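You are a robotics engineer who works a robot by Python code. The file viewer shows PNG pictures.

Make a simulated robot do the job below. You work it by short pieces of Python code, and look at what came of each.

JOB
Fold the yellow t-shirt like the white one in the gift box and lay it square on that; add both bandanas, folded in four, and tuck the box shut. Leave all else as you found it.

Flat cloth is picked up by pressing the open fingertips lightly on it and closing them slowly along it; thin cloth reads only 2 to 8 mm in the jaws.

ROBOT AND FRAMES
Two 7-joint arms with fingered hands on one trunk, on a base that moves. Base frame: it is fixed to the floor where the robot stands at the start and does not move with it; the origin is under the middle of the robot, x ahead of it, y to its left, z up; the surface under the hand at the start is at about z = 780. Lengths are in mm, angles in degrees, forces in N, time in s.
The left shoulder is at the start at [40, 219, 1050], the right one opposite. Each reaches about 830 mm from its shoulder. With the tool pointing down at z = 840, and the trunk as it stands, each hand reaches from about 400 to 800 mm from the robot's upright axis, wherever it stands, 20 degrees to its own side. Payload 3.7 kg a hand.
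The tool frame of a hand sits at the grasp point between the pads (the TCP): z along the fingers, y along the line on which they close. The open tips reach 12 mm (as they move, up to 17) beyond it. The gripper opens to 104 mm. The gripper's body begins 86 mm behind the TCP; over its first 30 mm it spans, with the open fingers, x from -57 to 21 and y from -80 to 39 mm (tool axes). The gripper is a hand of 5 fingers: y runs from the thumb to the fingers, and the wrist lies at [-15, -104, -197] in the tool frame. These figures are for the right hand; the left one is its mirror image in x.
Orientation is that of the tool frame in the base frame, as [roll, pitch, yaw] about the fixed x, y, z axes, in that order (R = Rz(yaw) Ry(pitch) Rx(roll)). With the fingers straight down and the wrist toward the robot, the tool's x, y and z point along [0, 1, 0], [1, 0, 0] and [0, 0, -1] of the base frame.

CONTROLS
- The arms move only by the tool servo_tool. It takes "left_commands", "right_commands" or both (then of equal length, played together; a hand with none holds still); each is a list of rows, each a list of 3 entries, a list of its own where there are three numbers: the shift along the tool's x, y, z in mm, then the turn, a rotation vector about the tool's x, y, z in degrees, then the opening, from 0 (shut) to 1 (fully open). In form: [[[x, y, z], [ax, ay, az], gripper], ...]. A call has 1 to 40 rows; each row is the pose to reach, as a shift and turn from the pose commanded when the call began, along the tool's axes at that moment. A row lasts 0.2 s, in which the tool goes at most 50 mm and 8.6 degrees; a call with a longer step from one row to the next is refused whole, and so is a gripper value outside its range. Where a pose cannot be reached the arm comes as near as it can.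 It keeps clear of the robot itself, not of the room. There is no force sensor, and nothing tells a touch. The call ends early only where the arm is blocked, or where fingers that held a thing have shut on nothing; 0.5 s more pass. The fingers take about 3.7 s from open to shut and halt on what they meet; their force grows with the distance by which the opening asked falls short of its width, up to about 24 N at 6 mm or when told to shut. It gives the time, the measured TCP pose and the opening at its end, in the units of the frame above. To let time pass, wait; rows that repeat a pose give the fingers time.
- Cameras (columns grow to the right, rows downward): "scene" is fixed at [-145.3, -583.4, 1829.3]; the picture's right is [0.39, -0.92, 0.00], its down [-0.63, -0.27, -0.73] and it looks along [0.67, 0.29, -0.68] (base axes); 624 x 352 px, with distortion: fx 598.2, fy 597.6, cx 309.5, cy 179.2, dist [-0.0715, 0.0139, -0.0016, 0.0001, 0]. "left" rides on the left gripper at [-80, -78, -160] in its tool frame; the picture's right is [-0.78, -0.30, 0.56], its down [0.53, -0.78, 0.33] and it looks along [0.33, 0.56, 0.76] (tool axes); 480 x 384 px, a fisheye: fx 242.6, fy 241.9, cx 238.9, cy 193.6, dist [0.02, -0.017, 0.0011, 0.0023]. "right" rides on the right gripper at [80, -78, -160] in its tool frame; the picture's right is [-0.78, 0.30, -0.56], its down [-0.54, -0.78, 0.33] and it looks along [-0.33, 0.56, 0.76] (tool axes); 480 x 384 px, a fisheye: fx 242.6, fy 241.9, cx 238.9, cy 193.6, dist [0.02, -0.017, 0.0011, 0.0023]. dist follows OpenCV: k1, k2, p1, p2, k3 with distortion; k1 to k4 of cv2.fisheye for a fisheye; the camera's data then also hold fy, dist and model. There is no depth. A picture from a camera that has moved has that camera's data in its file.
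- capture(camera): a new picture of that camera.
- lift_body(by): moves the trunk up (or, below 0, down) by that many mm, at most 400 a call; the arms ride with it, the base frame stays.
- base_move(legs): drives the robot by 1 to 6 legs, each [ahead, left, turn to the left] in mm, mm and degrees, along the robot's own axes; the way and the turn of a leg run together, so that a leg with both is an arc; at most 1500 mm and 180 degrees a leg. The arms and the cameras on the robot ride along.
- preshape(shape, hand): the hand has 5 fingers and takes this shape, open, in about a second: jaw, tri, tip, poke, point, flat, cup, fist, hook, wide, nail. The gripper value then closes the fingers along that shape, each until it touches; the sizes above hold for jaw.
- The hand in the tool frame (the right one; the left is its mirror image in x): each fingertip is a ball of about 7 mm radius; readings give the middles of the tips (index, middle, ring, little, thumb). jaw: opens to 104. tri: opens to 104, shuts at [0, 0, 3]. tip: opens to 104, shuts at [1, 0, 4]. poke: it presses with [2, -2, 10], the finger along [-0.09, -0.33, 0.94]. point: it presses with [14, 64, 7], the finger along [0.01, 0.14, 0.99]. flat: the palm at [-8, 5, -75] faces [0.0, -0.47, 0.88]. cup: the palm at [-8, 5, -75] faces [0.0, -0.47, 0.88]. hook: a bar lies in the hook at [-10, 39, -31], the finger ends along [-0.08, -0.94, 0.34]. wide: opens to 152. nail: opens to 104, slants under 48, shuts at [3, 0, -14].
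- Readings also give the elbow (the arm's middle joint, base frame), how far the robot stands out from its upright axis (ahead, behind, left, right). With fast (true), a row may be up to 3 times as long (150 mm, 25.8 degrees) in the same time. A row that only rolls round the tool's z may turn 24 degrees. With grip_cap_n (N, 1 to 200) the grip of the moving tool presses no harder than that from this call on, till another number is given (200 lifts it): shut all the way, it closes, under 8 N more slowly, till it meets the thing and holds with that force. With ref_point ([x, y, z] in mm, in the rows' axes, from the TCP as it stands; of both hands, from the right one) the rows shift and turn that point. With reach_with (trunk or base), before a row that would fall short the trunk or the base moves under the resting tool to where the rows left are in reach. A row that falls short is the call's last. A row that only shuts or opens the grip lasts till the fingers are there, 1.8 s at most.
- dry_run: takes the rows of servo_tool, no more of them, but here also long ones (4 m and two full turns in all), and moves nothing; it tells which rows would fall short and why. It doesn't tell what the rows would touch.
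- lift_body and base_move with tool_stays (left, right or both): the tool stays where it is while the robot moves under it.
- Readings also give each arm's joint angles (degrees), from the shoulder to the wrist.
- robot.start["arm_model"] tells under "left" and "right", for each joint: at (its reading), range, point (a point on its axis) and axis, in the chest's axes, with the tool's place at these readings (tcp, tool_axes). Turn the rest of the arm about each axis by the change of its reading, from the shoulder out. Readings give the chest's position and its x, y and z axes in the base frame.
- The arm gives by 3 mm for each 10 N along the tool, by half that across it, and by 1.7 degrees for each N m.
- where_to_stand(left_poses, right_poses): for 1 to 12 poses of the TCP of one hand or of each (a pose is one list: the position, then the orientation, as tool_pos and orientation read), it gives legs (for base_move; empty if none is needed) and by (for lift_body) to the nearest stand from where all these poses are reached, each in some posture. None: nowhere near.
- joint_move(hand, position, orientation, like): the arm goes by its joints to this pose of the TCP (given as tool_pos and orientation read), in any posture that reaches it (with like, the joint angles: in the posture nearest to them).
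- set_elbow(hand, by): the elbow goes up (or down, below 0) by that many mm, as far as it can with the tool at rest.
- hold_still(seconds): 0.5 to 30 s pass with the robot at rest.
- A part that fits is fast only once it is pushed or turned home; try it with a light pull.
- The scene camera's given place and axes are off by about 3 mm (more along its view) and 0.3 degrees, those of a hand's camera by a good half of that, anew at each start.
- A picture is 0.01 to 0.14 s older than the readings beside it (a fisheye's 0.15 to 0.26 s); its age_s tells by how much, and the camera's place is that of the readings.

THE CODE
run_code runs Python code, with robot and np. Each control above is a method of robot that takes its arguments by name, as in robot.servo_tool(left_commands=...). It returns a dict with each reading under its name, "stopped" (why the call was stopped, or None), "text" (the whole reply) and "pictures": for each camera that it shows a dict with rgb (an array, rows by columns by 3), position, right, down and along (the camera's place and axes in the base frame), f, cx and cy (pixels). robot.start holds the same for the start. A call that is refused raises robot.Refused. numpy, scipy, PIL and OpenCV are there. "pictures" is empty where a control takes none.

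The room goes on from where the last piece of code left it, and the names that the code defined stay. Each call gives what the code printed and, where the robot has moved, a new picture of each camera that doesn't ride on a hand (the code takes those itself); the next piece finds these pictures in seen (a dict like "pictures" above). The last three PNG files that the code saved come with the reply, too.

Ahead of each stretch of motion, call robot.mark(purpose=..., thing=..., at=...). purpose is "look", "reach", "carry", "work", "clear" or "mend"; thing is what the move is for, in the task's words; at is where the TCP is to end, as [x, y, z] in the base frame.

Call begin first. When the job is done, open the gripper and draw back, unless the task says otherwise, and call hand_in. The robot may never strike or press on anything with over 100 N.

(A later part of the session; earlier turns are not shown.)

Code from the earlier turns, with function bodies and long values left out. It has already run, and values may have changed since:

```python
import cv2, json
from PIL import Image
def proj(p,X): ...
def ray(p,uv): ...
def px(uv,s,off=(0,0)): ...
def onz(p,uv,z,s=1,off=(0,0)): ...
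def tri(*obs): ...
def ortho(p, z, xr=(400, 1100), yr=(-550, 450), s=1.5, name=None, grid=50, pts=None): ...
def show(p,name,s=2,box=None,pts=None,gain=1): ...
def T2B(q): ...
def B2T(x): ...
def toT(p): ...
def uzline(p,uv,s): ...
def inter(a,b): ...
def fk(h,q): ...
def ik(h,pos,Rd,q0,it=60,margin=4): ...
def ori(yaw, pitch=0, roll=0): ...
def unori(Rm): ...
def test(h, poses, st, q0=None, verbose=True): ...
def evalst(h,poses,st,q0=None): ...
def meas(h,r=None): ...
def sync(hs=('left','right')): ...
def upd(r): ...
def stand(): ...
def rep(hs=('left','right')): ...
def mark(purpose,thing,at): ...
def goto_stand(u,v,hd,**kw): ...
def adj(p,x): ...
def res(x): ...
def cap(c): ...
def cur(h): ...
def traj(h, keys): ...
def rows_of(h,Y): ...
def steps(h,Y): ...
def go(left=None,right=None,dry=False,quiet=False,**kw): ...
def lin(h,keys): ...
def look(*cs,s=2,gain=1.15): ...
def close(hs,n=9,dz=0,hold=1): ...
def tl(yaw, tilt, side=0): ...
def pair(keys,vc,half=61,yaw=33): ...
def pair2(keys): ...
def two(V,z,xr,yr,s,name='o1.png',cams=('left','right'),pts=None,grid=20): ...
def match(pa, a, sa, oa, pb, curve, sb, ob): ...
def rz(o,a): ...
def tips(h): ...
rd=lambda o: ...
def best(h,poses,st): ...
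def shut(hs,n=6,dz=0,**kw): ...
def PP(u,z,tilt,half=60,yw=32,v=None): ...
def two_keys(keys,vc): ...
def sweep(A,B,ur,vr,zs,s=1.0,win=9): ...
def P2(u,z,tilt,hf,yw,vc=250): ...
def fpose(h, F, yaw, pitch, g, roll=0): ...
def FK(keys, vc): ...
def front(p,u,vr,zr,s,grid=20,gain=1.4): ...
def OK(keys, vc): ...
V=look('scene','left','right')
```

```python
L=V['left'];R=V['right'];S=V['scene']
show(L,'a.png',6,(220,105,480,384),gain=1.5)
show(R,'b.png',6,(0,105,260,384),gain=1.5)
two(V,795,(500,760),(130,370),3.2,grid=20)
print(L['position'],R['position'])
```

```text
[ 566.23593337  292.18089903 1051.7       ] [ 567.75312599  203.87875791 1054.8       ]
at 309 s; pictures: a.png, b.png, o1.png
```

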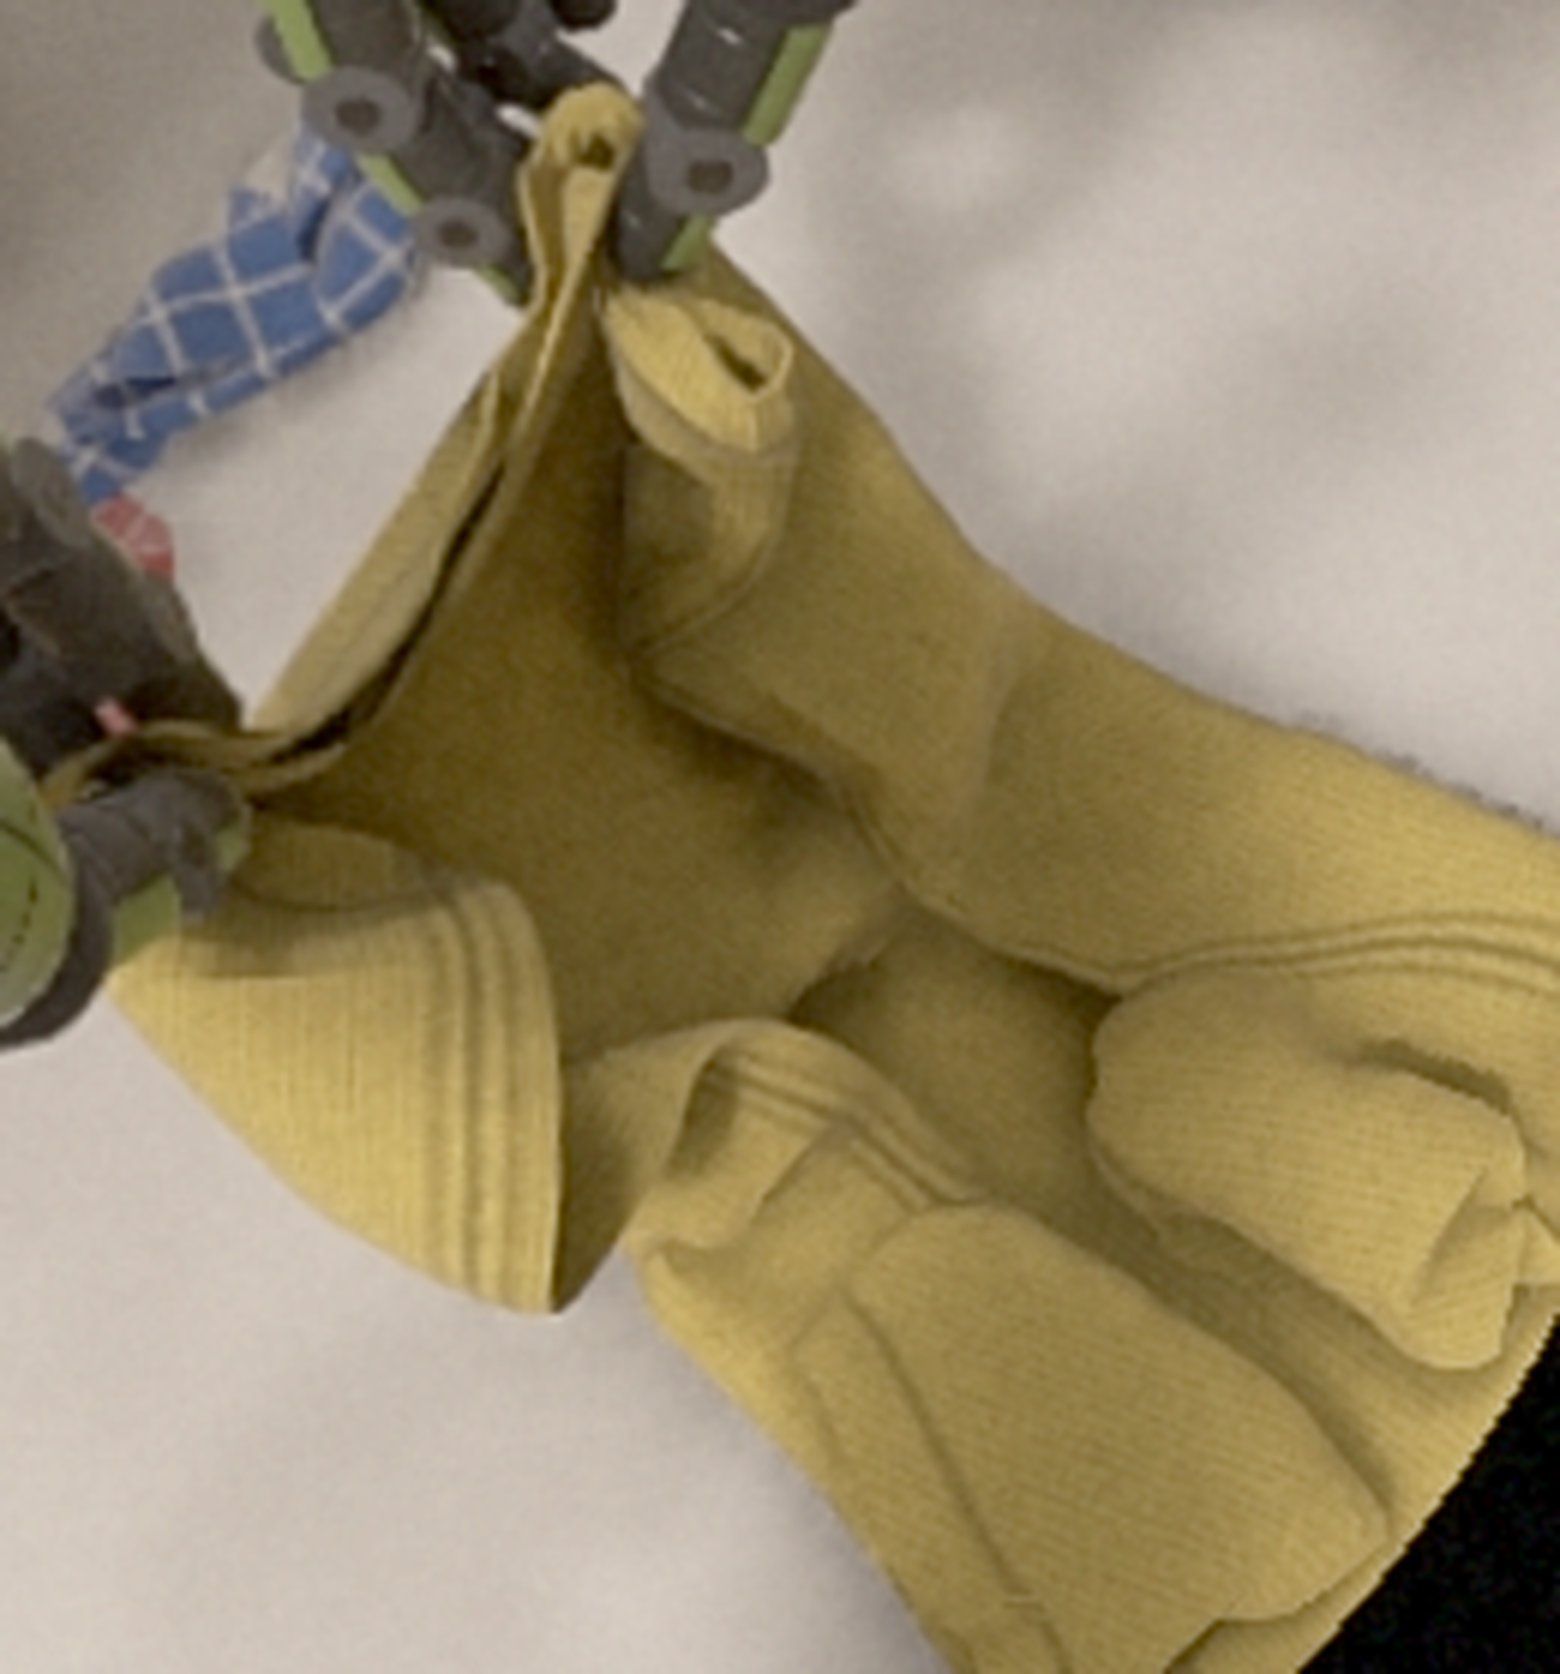

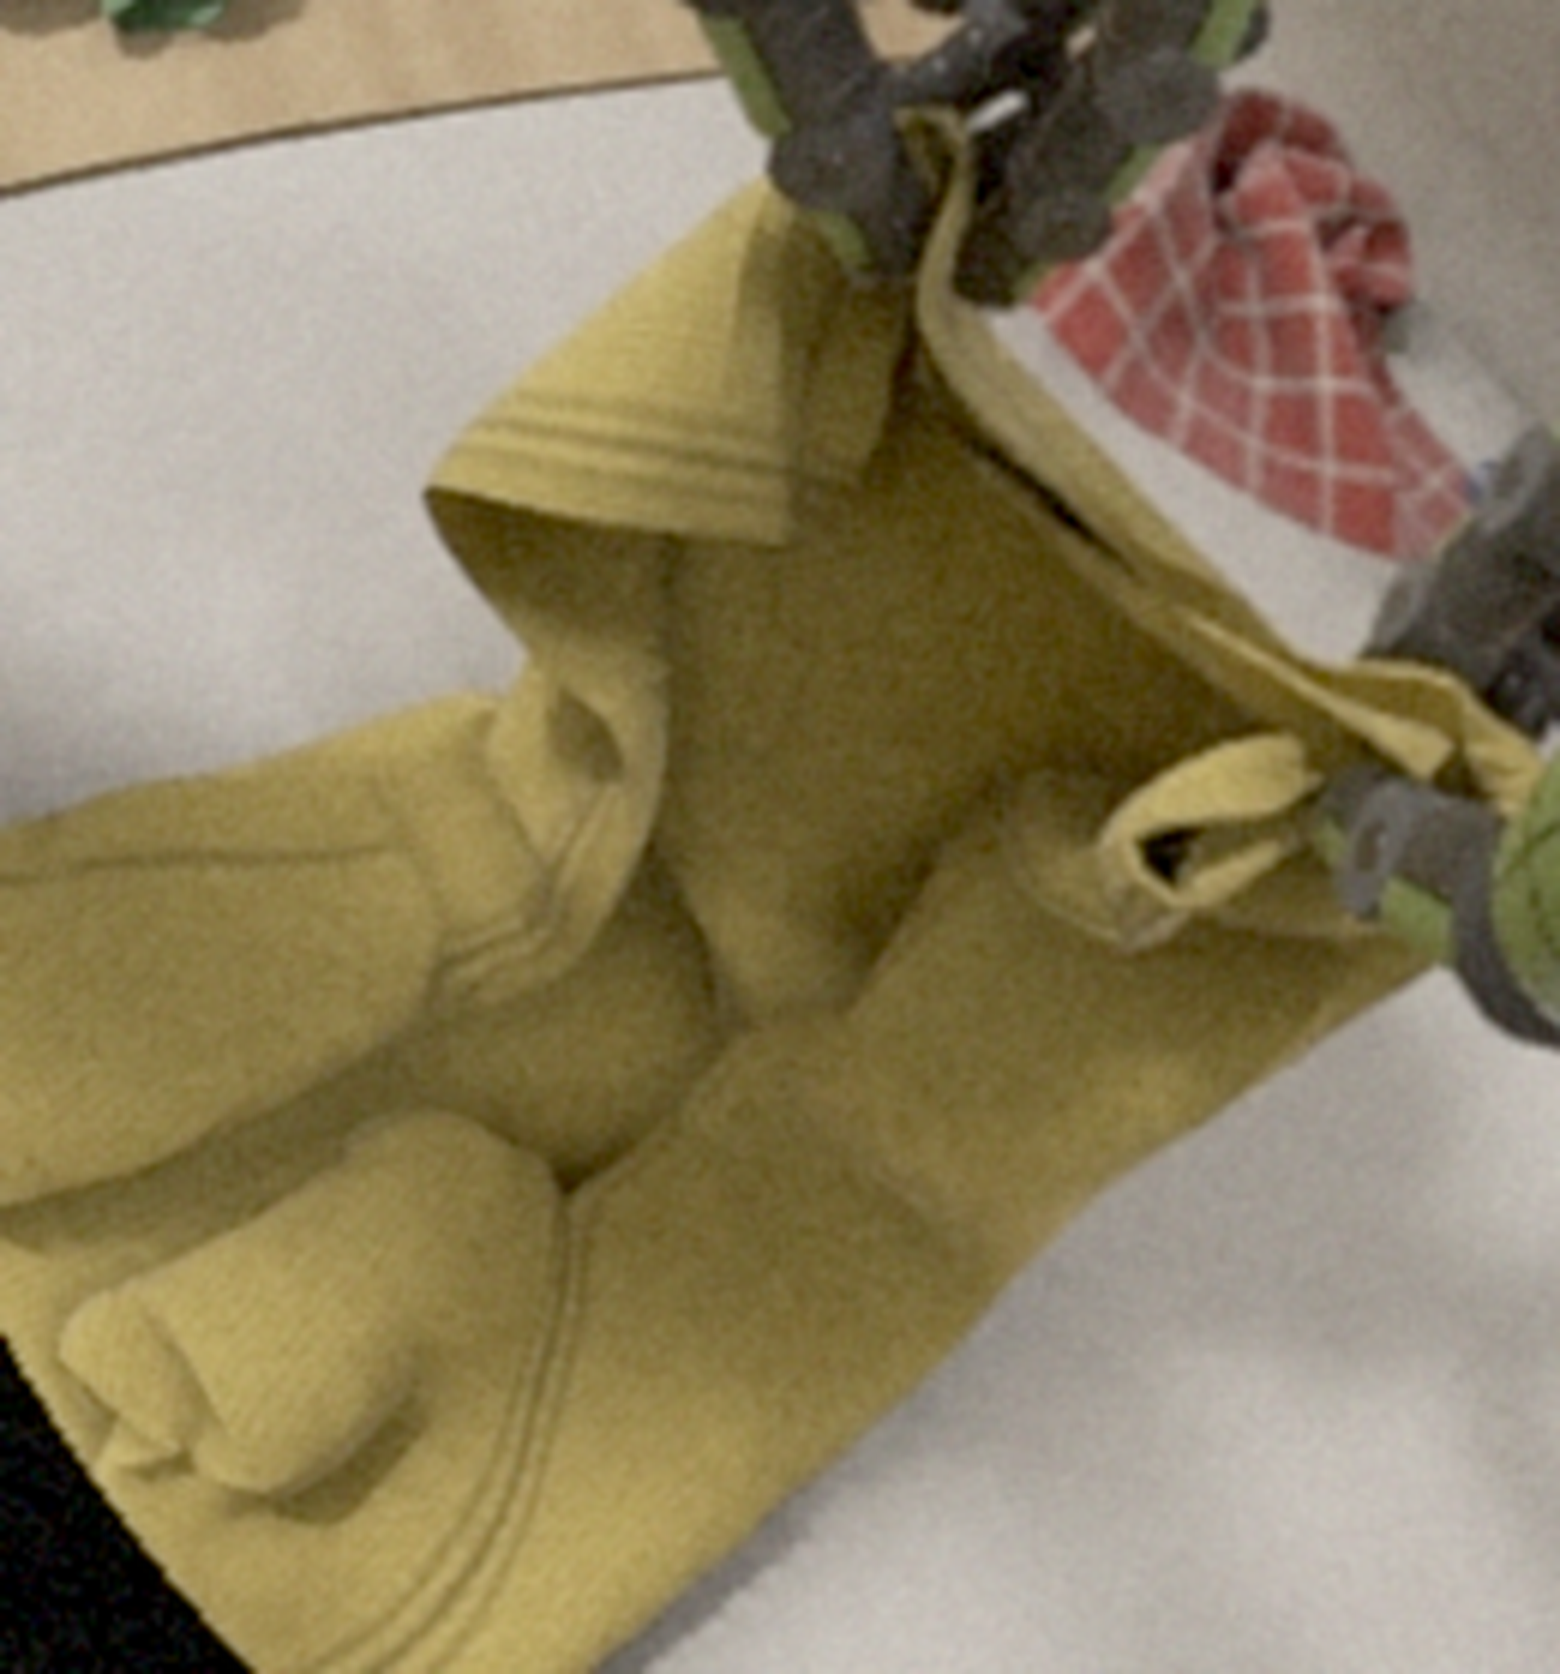

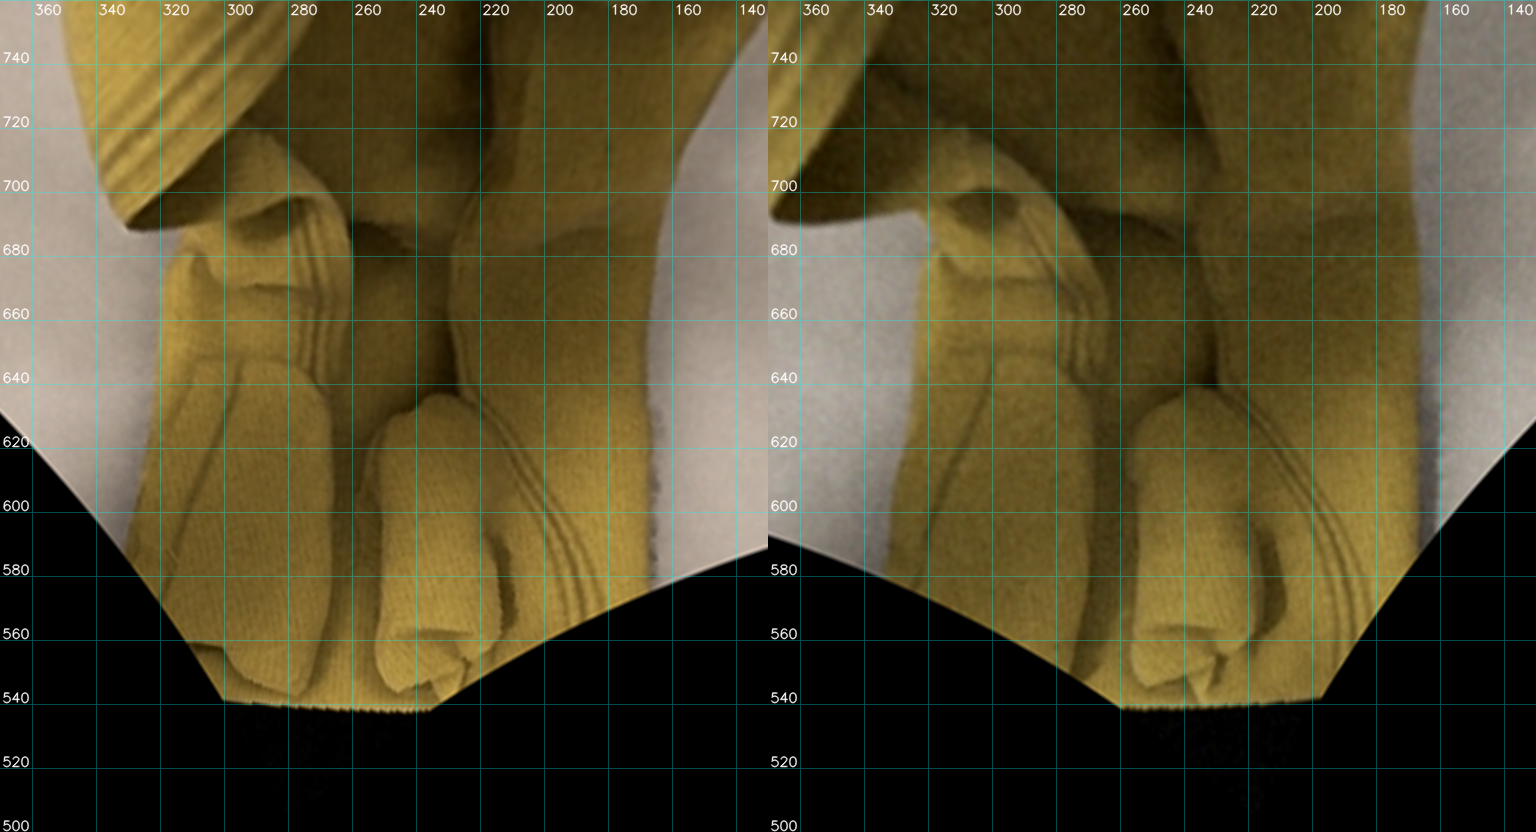

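```python
oa=(220,105);ob=(0,105)
for n,a,b in [('bulge',(555,1310),(425,490)),('seam top',(515,890),(790,540)),('flap kink',(720,1040),(580,700)),('side fold',(640,1250),(490,720)),('R seam top',(750,450),(1130,945)),('R sleeve',(1450,1365),(75,1330))]:
    print(n,tri((L,a,6,oa),(R,b,6,ob)))
print(tri((L,(555,1310),6,oa),(R,(425,490),6,ob),(S,(310,515),5,(90,60))))
ortho(S,785,(440,720),(130,370),3.5,'b.png',grid=20);
```

```text
bulge (array([653.4, 318.7, 873.1]), [1.2, 1.2])
seam top (array([688.2, 278.5, 895.2]), [2.2, 2.2])
flap kink (array([658.6, 277.8, 874.1]), [0.4, 0.4])
side fold (array([677.2, 310.4, 805. ]), [2.2, 2.2])
R seam top (array([699.2, 204.4, 892.4]), [1.0, 1.0])
R sleeve (array([550.8, 252.3, 803. ]), [0.2, 0.2])
(array([657.7, 319.7, 867.2]), [2.6, 2.7, 3.9])
at 309 s; pictures: b.png
```

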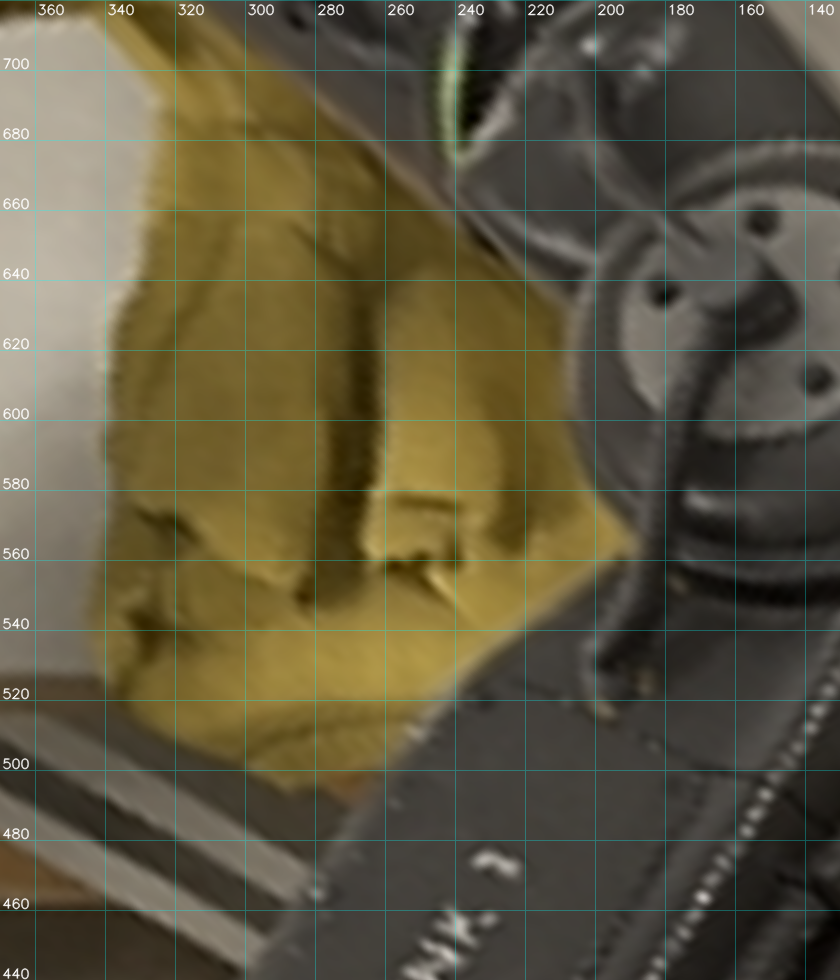

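```python
def OKv(keys):
    # keys: (row,u,vc,z,pitch,g,half,yaw)
    return dict(left=[(n,[u-1,vc+hf,z-1,-yw,p,0,g]) for n,u,vc,z,p,g,hf,yw in keys],right=[(n,[u+1,vc-hf,z+1,yw,p,0,g]) for n,u,vc,z,p,g,hf,yw in keys])
mark('work','yellow t-shirt',[547,199,813])
go(**OKv([(3,682,240,938,27,0,52,28),(6,630,232,920,38,0,52,27),(9,586,232,882,49,0,52,26),(12,559,242,843,57,0,52,25),(15,546,251,813,60,0,52,25)]))
V=look('scene','left','right')
ortho(V['scene'],803,(440,720),(130,370),3.5,'b.png',grid=20);
```

```text
t 312.9 stopped None stand [ 6.3400e+01  2.4440e+02 -8.0000e-01  1.1509e+03]
  left [545.1 302.9 812.1] [-25.2  59.7   0.2] w 2.6 | meas-cmd [ 0.1 -0.1  0.1] q [ 26  41 -76 103 -82 -47 122] elb [223. 656. 925.]
  right [547.2 199.5 813.9] [25.4 60.1 -0.2] w 7.3 | meas-cmd [ 0.2  0.5 -0.1] q [ 16  34 -62 101 -88 -36 119] elb [ 184. -140.  893.]
  wall 53s
at 314 s; pictures: scene, left.png, right.png, b.png
```

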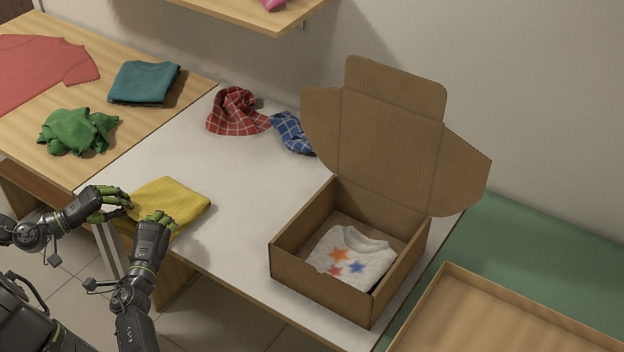

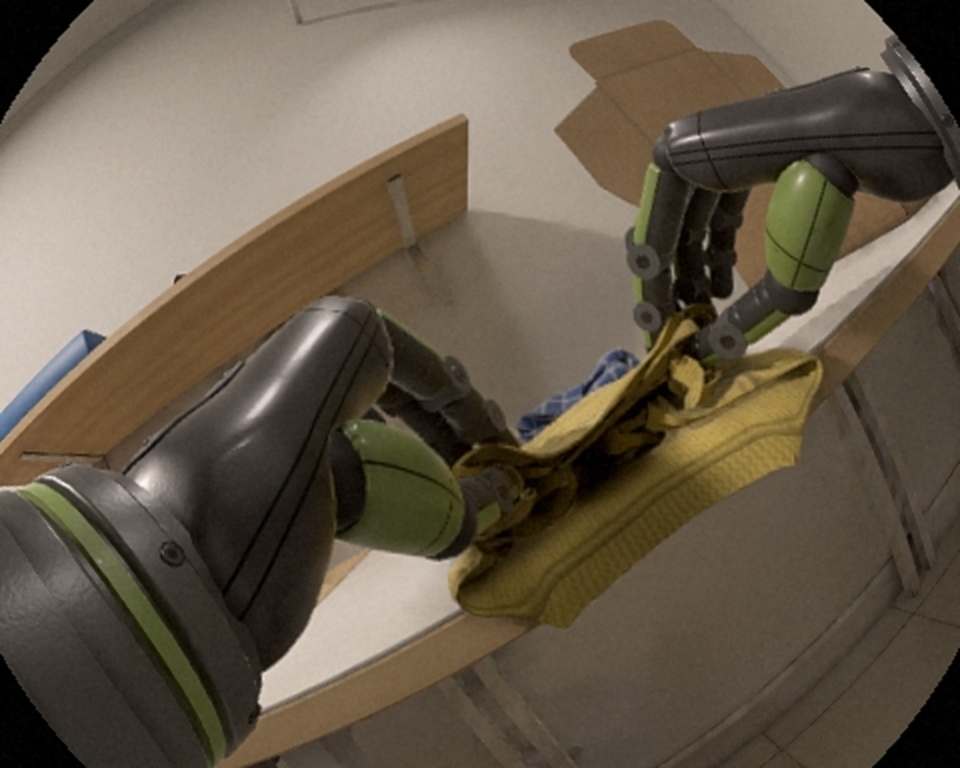

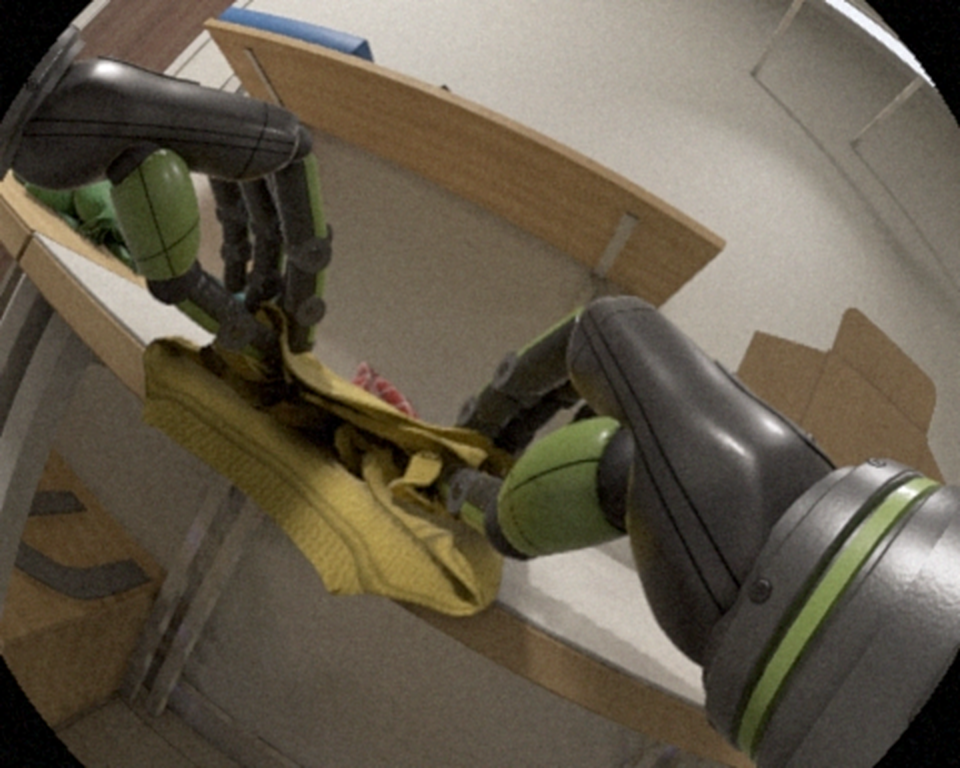

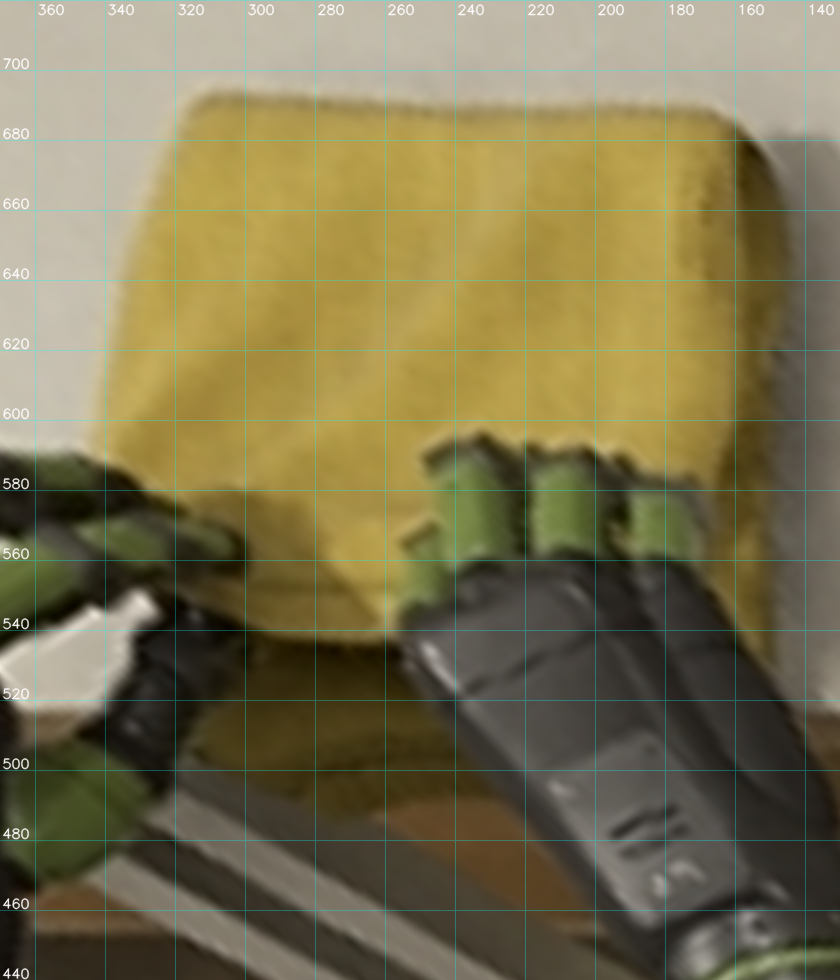

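```python
L=V['left'];R=V['right'];S=V['scene']
show(L,'a.png',7,(210,140,425,325),gain=1.7)
show(R,'b.png',7,(60,140,275,325),gain=1.7)
show(S,'c.png',13,(100,160,220,260),gain=1.4)
for n,a,b in [('collar L',(568,627),(143,418)),('collar R',(797,463),(330,594)),('sh R',(820,362),(470,615)),('sh L',(465,610),(150,345))]:
    print(n,tri((L,a,2),(R,b,2)))
```

```text
collar L (array([497.4, 308.7, 763.7]), [3.1, 3.1])
collar R (array([491.9, 214. , 760.8]), [2.5, 2.5])
sh R (array([501.2, 174.1, 778.6]), [1.1, 1.1])
sh L (array([510.7, 334.5, 783.3]), [3.4, 3.4])
at 314 s; pictures: a.png, b.png, c.png
```

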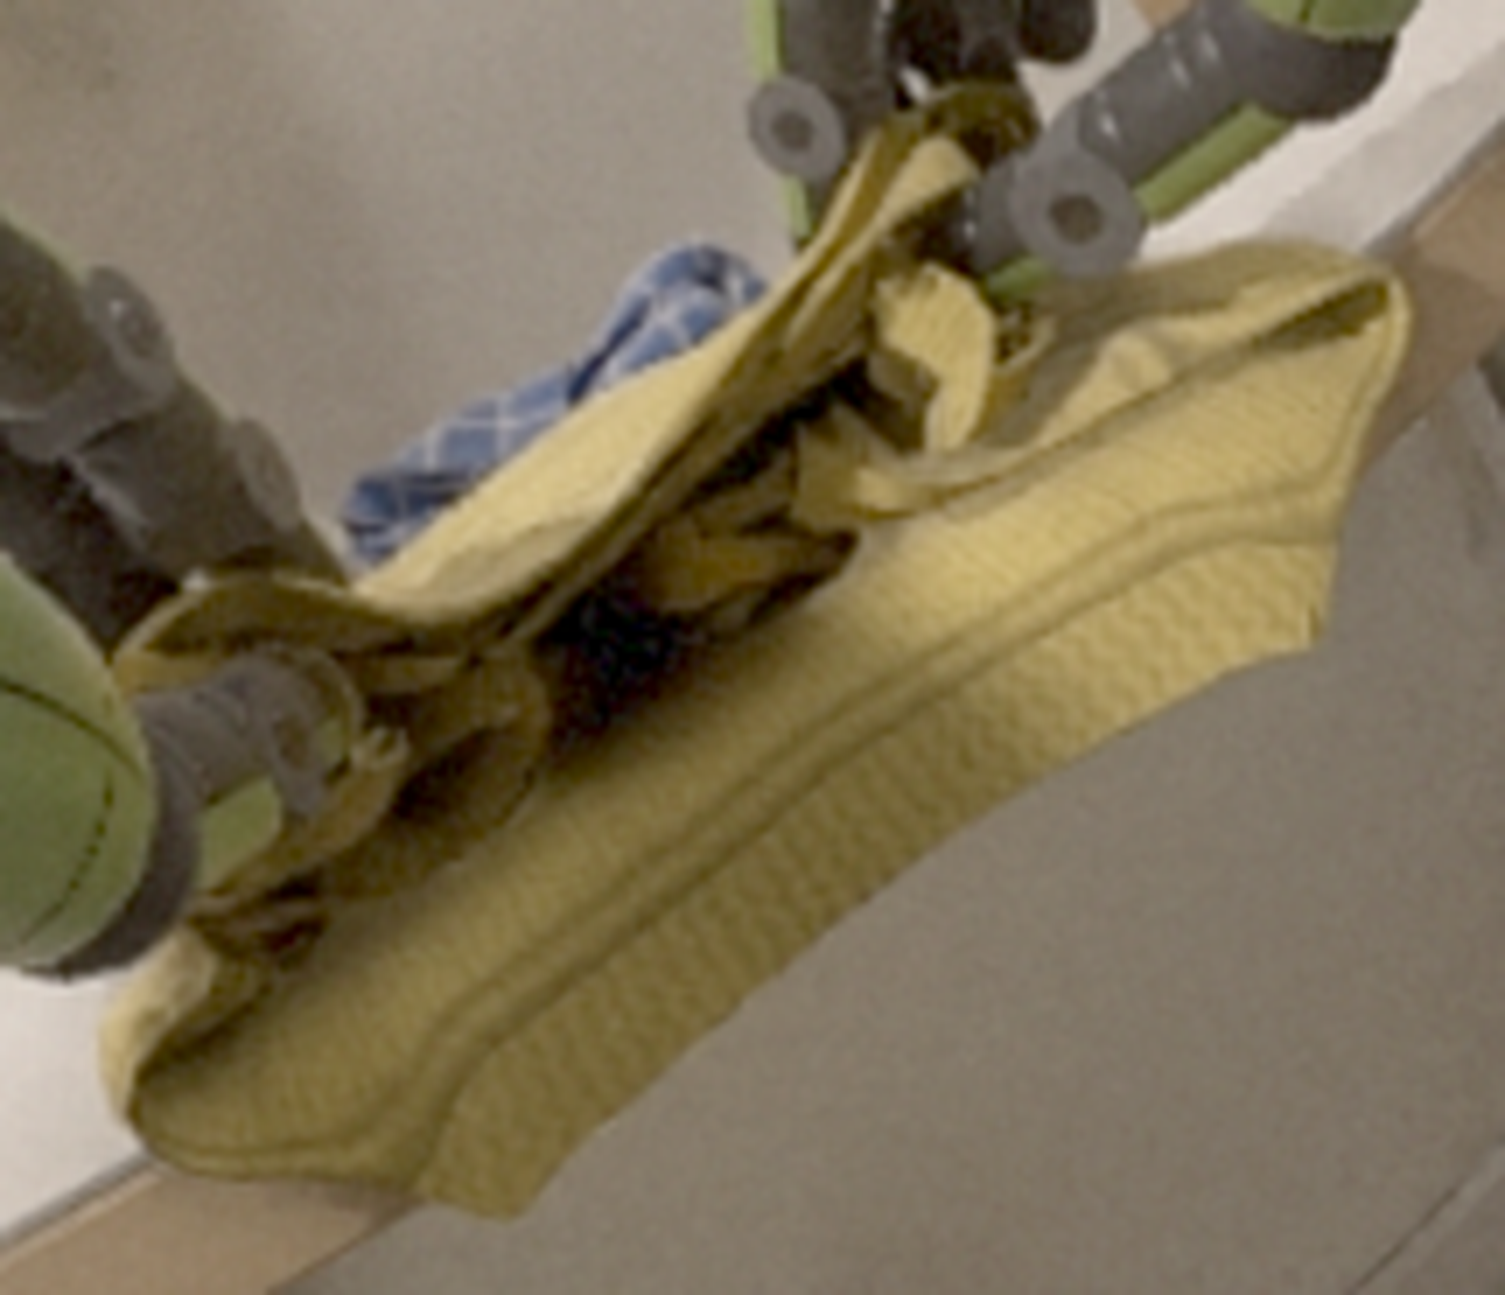

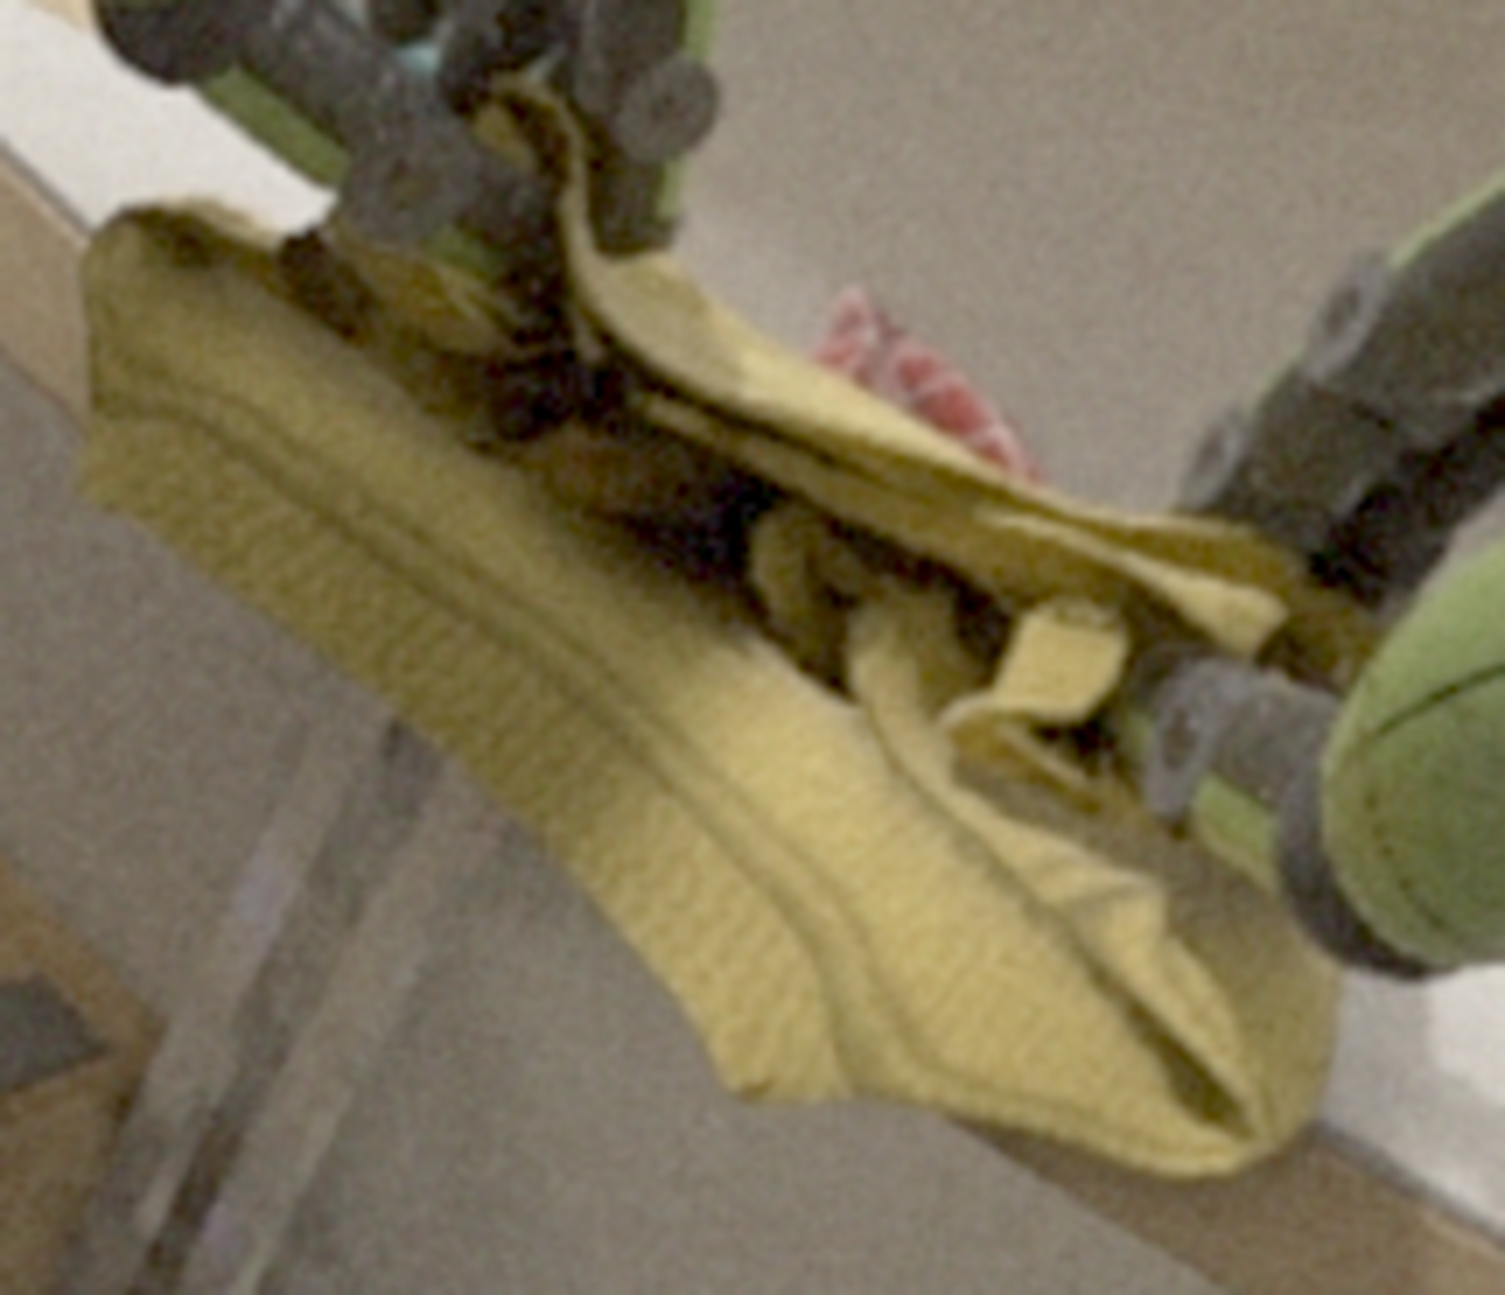

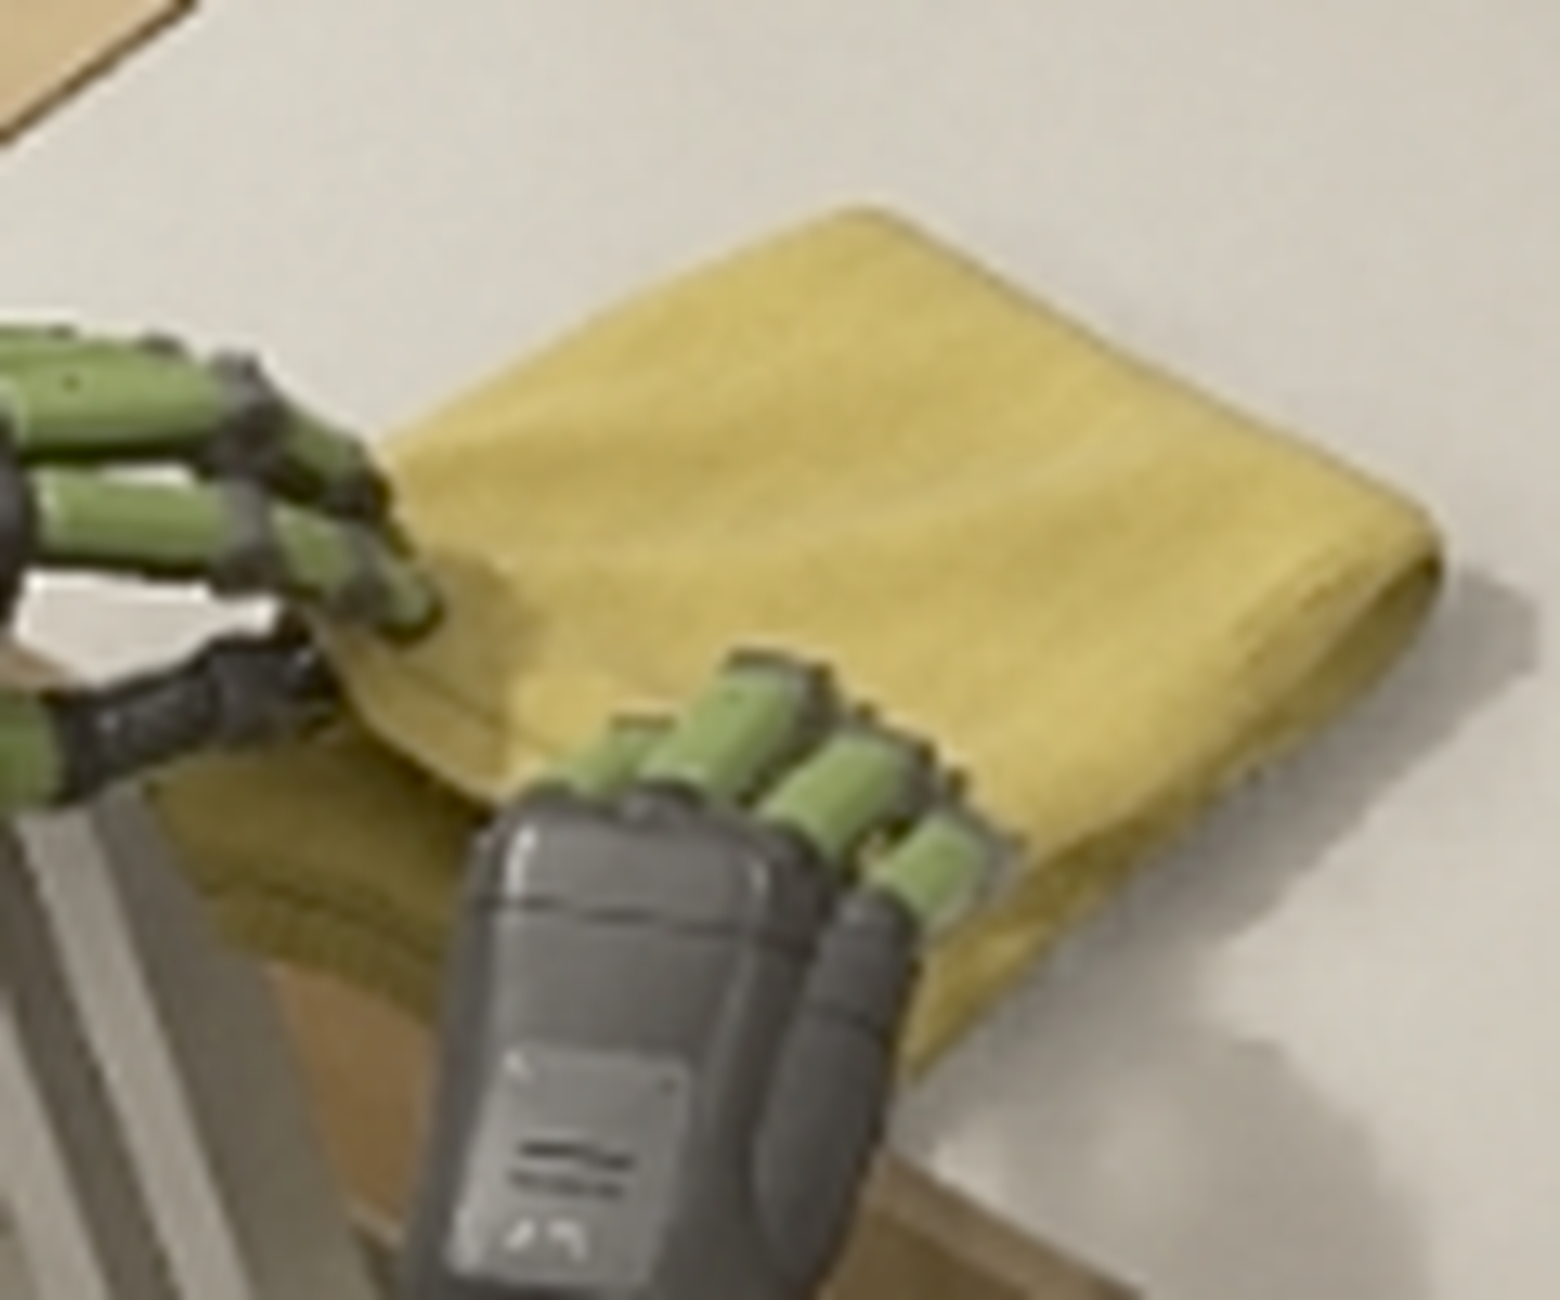

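```python
def tpose(h,Tt,yaw,pitch,g):
    # TCP pose such that the thumb tip is at Tt
    Rm=ori(yaw,pitch,0); p=np.array(Tt,float)-Rm@np.array([0,-(8+52*g),2.5])
    return list(p)+[yaw,pitch,0,g]
print(tips('left')[4],tips('right')[4])
def TK(keys,vc,du=2):
    # keys: (row,u,half,z,yaw,pitch,g) of the thumb tips
    return dict(left=[(n,tpose('left',(u+du,vc+hf,z-1),-yw,p,g)) for n,u,hf,z,yw,p,g in keys],right=[(n,tpose('right',(u-du,vc-hf,z+1),yw,p,g)) for n,u,hf,z,yw,p,g in keys])
mark('work','yellow t-shirt',[533,202,812])
go(left=[(2,[535,305,810,-25,60,0,0])],right=[(2,[532,202,812,25,60,0,0])])
K=TK([(4,532,52,804,25,60,.25),(7,500,62,803,25,60,.45),(10,466,62,785,25,60,.62),(12,464,58,752,25,60,.75),(15,492,56,742,25,60,.75)],254)
mark('reach','yellow t-shirt',K['right'][-1][1])
go(**K)
V=look('scene','left','right')
Image.fromarray(np.vstack([front(V[c],505,(140,360),(730,840),6) for c in ('left','right')])).save('a.png')
print(tips('left').round());print(tips('right').round())
```

```text
[543.57190345 302.87702119 806.54286701] [545.6124583  199.25134929 809.01631451]
t 314.8 stopped None stand [ 6.3400e+01  2.4440e+02 -8.0000e-01  1.1509e+03]
  left [535.2 305.  809.8] [-25.4  59.7   0.4] w 2.6 | meas-cmd [ 0.2  0.  -0.2] q [ 24  41 -76 104 -83 -48 122] elb [218. 659. 925.]
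  right [532.8 201.8 812.5] [25.4 60.1 -0.2] w 7.3 | meas-cmd [ 0.8 -0.2  0.5] q [ 14  35 -62 103 -88 -37 118] elb [ 175. -142.  892.]
  wall 12s
t 318.2 stopped None stand [ 6.3400e+01  2.4440e+02 -8.0000e-01  1.1505e+03]
  left [514.1 300.5 782.9] [-25.2  59.7   0.2] w 78.5 | meas-cmd [ 0.8 -0.5 -0.1] q [ 22  40 -79 101 -87 -51 125] elb [211. 652. 916.]
  right [510.  207.  785.8] [25.3 60.1 -0.2] w 77.9 | meas-cmd [ 0.7 -0.   0.8] q [ 11  34 -64 100 -95 -40 123] elb [ 162. -136.  885.]
  wall 31s
[[535. 284. 821.]
 [543. 299. 821.]
 [547. 316. 823.]
 [543. 334. 831.]
 [495. 310. 741.]]
[[531. 224. 824.]
 [538. 209. 824.]
 [543. 191. 826.]
 [539. 172. 834.]
 [492. 197. 744.]]
at 318 s; pictures: scene, left.png, right.png, a.png
```

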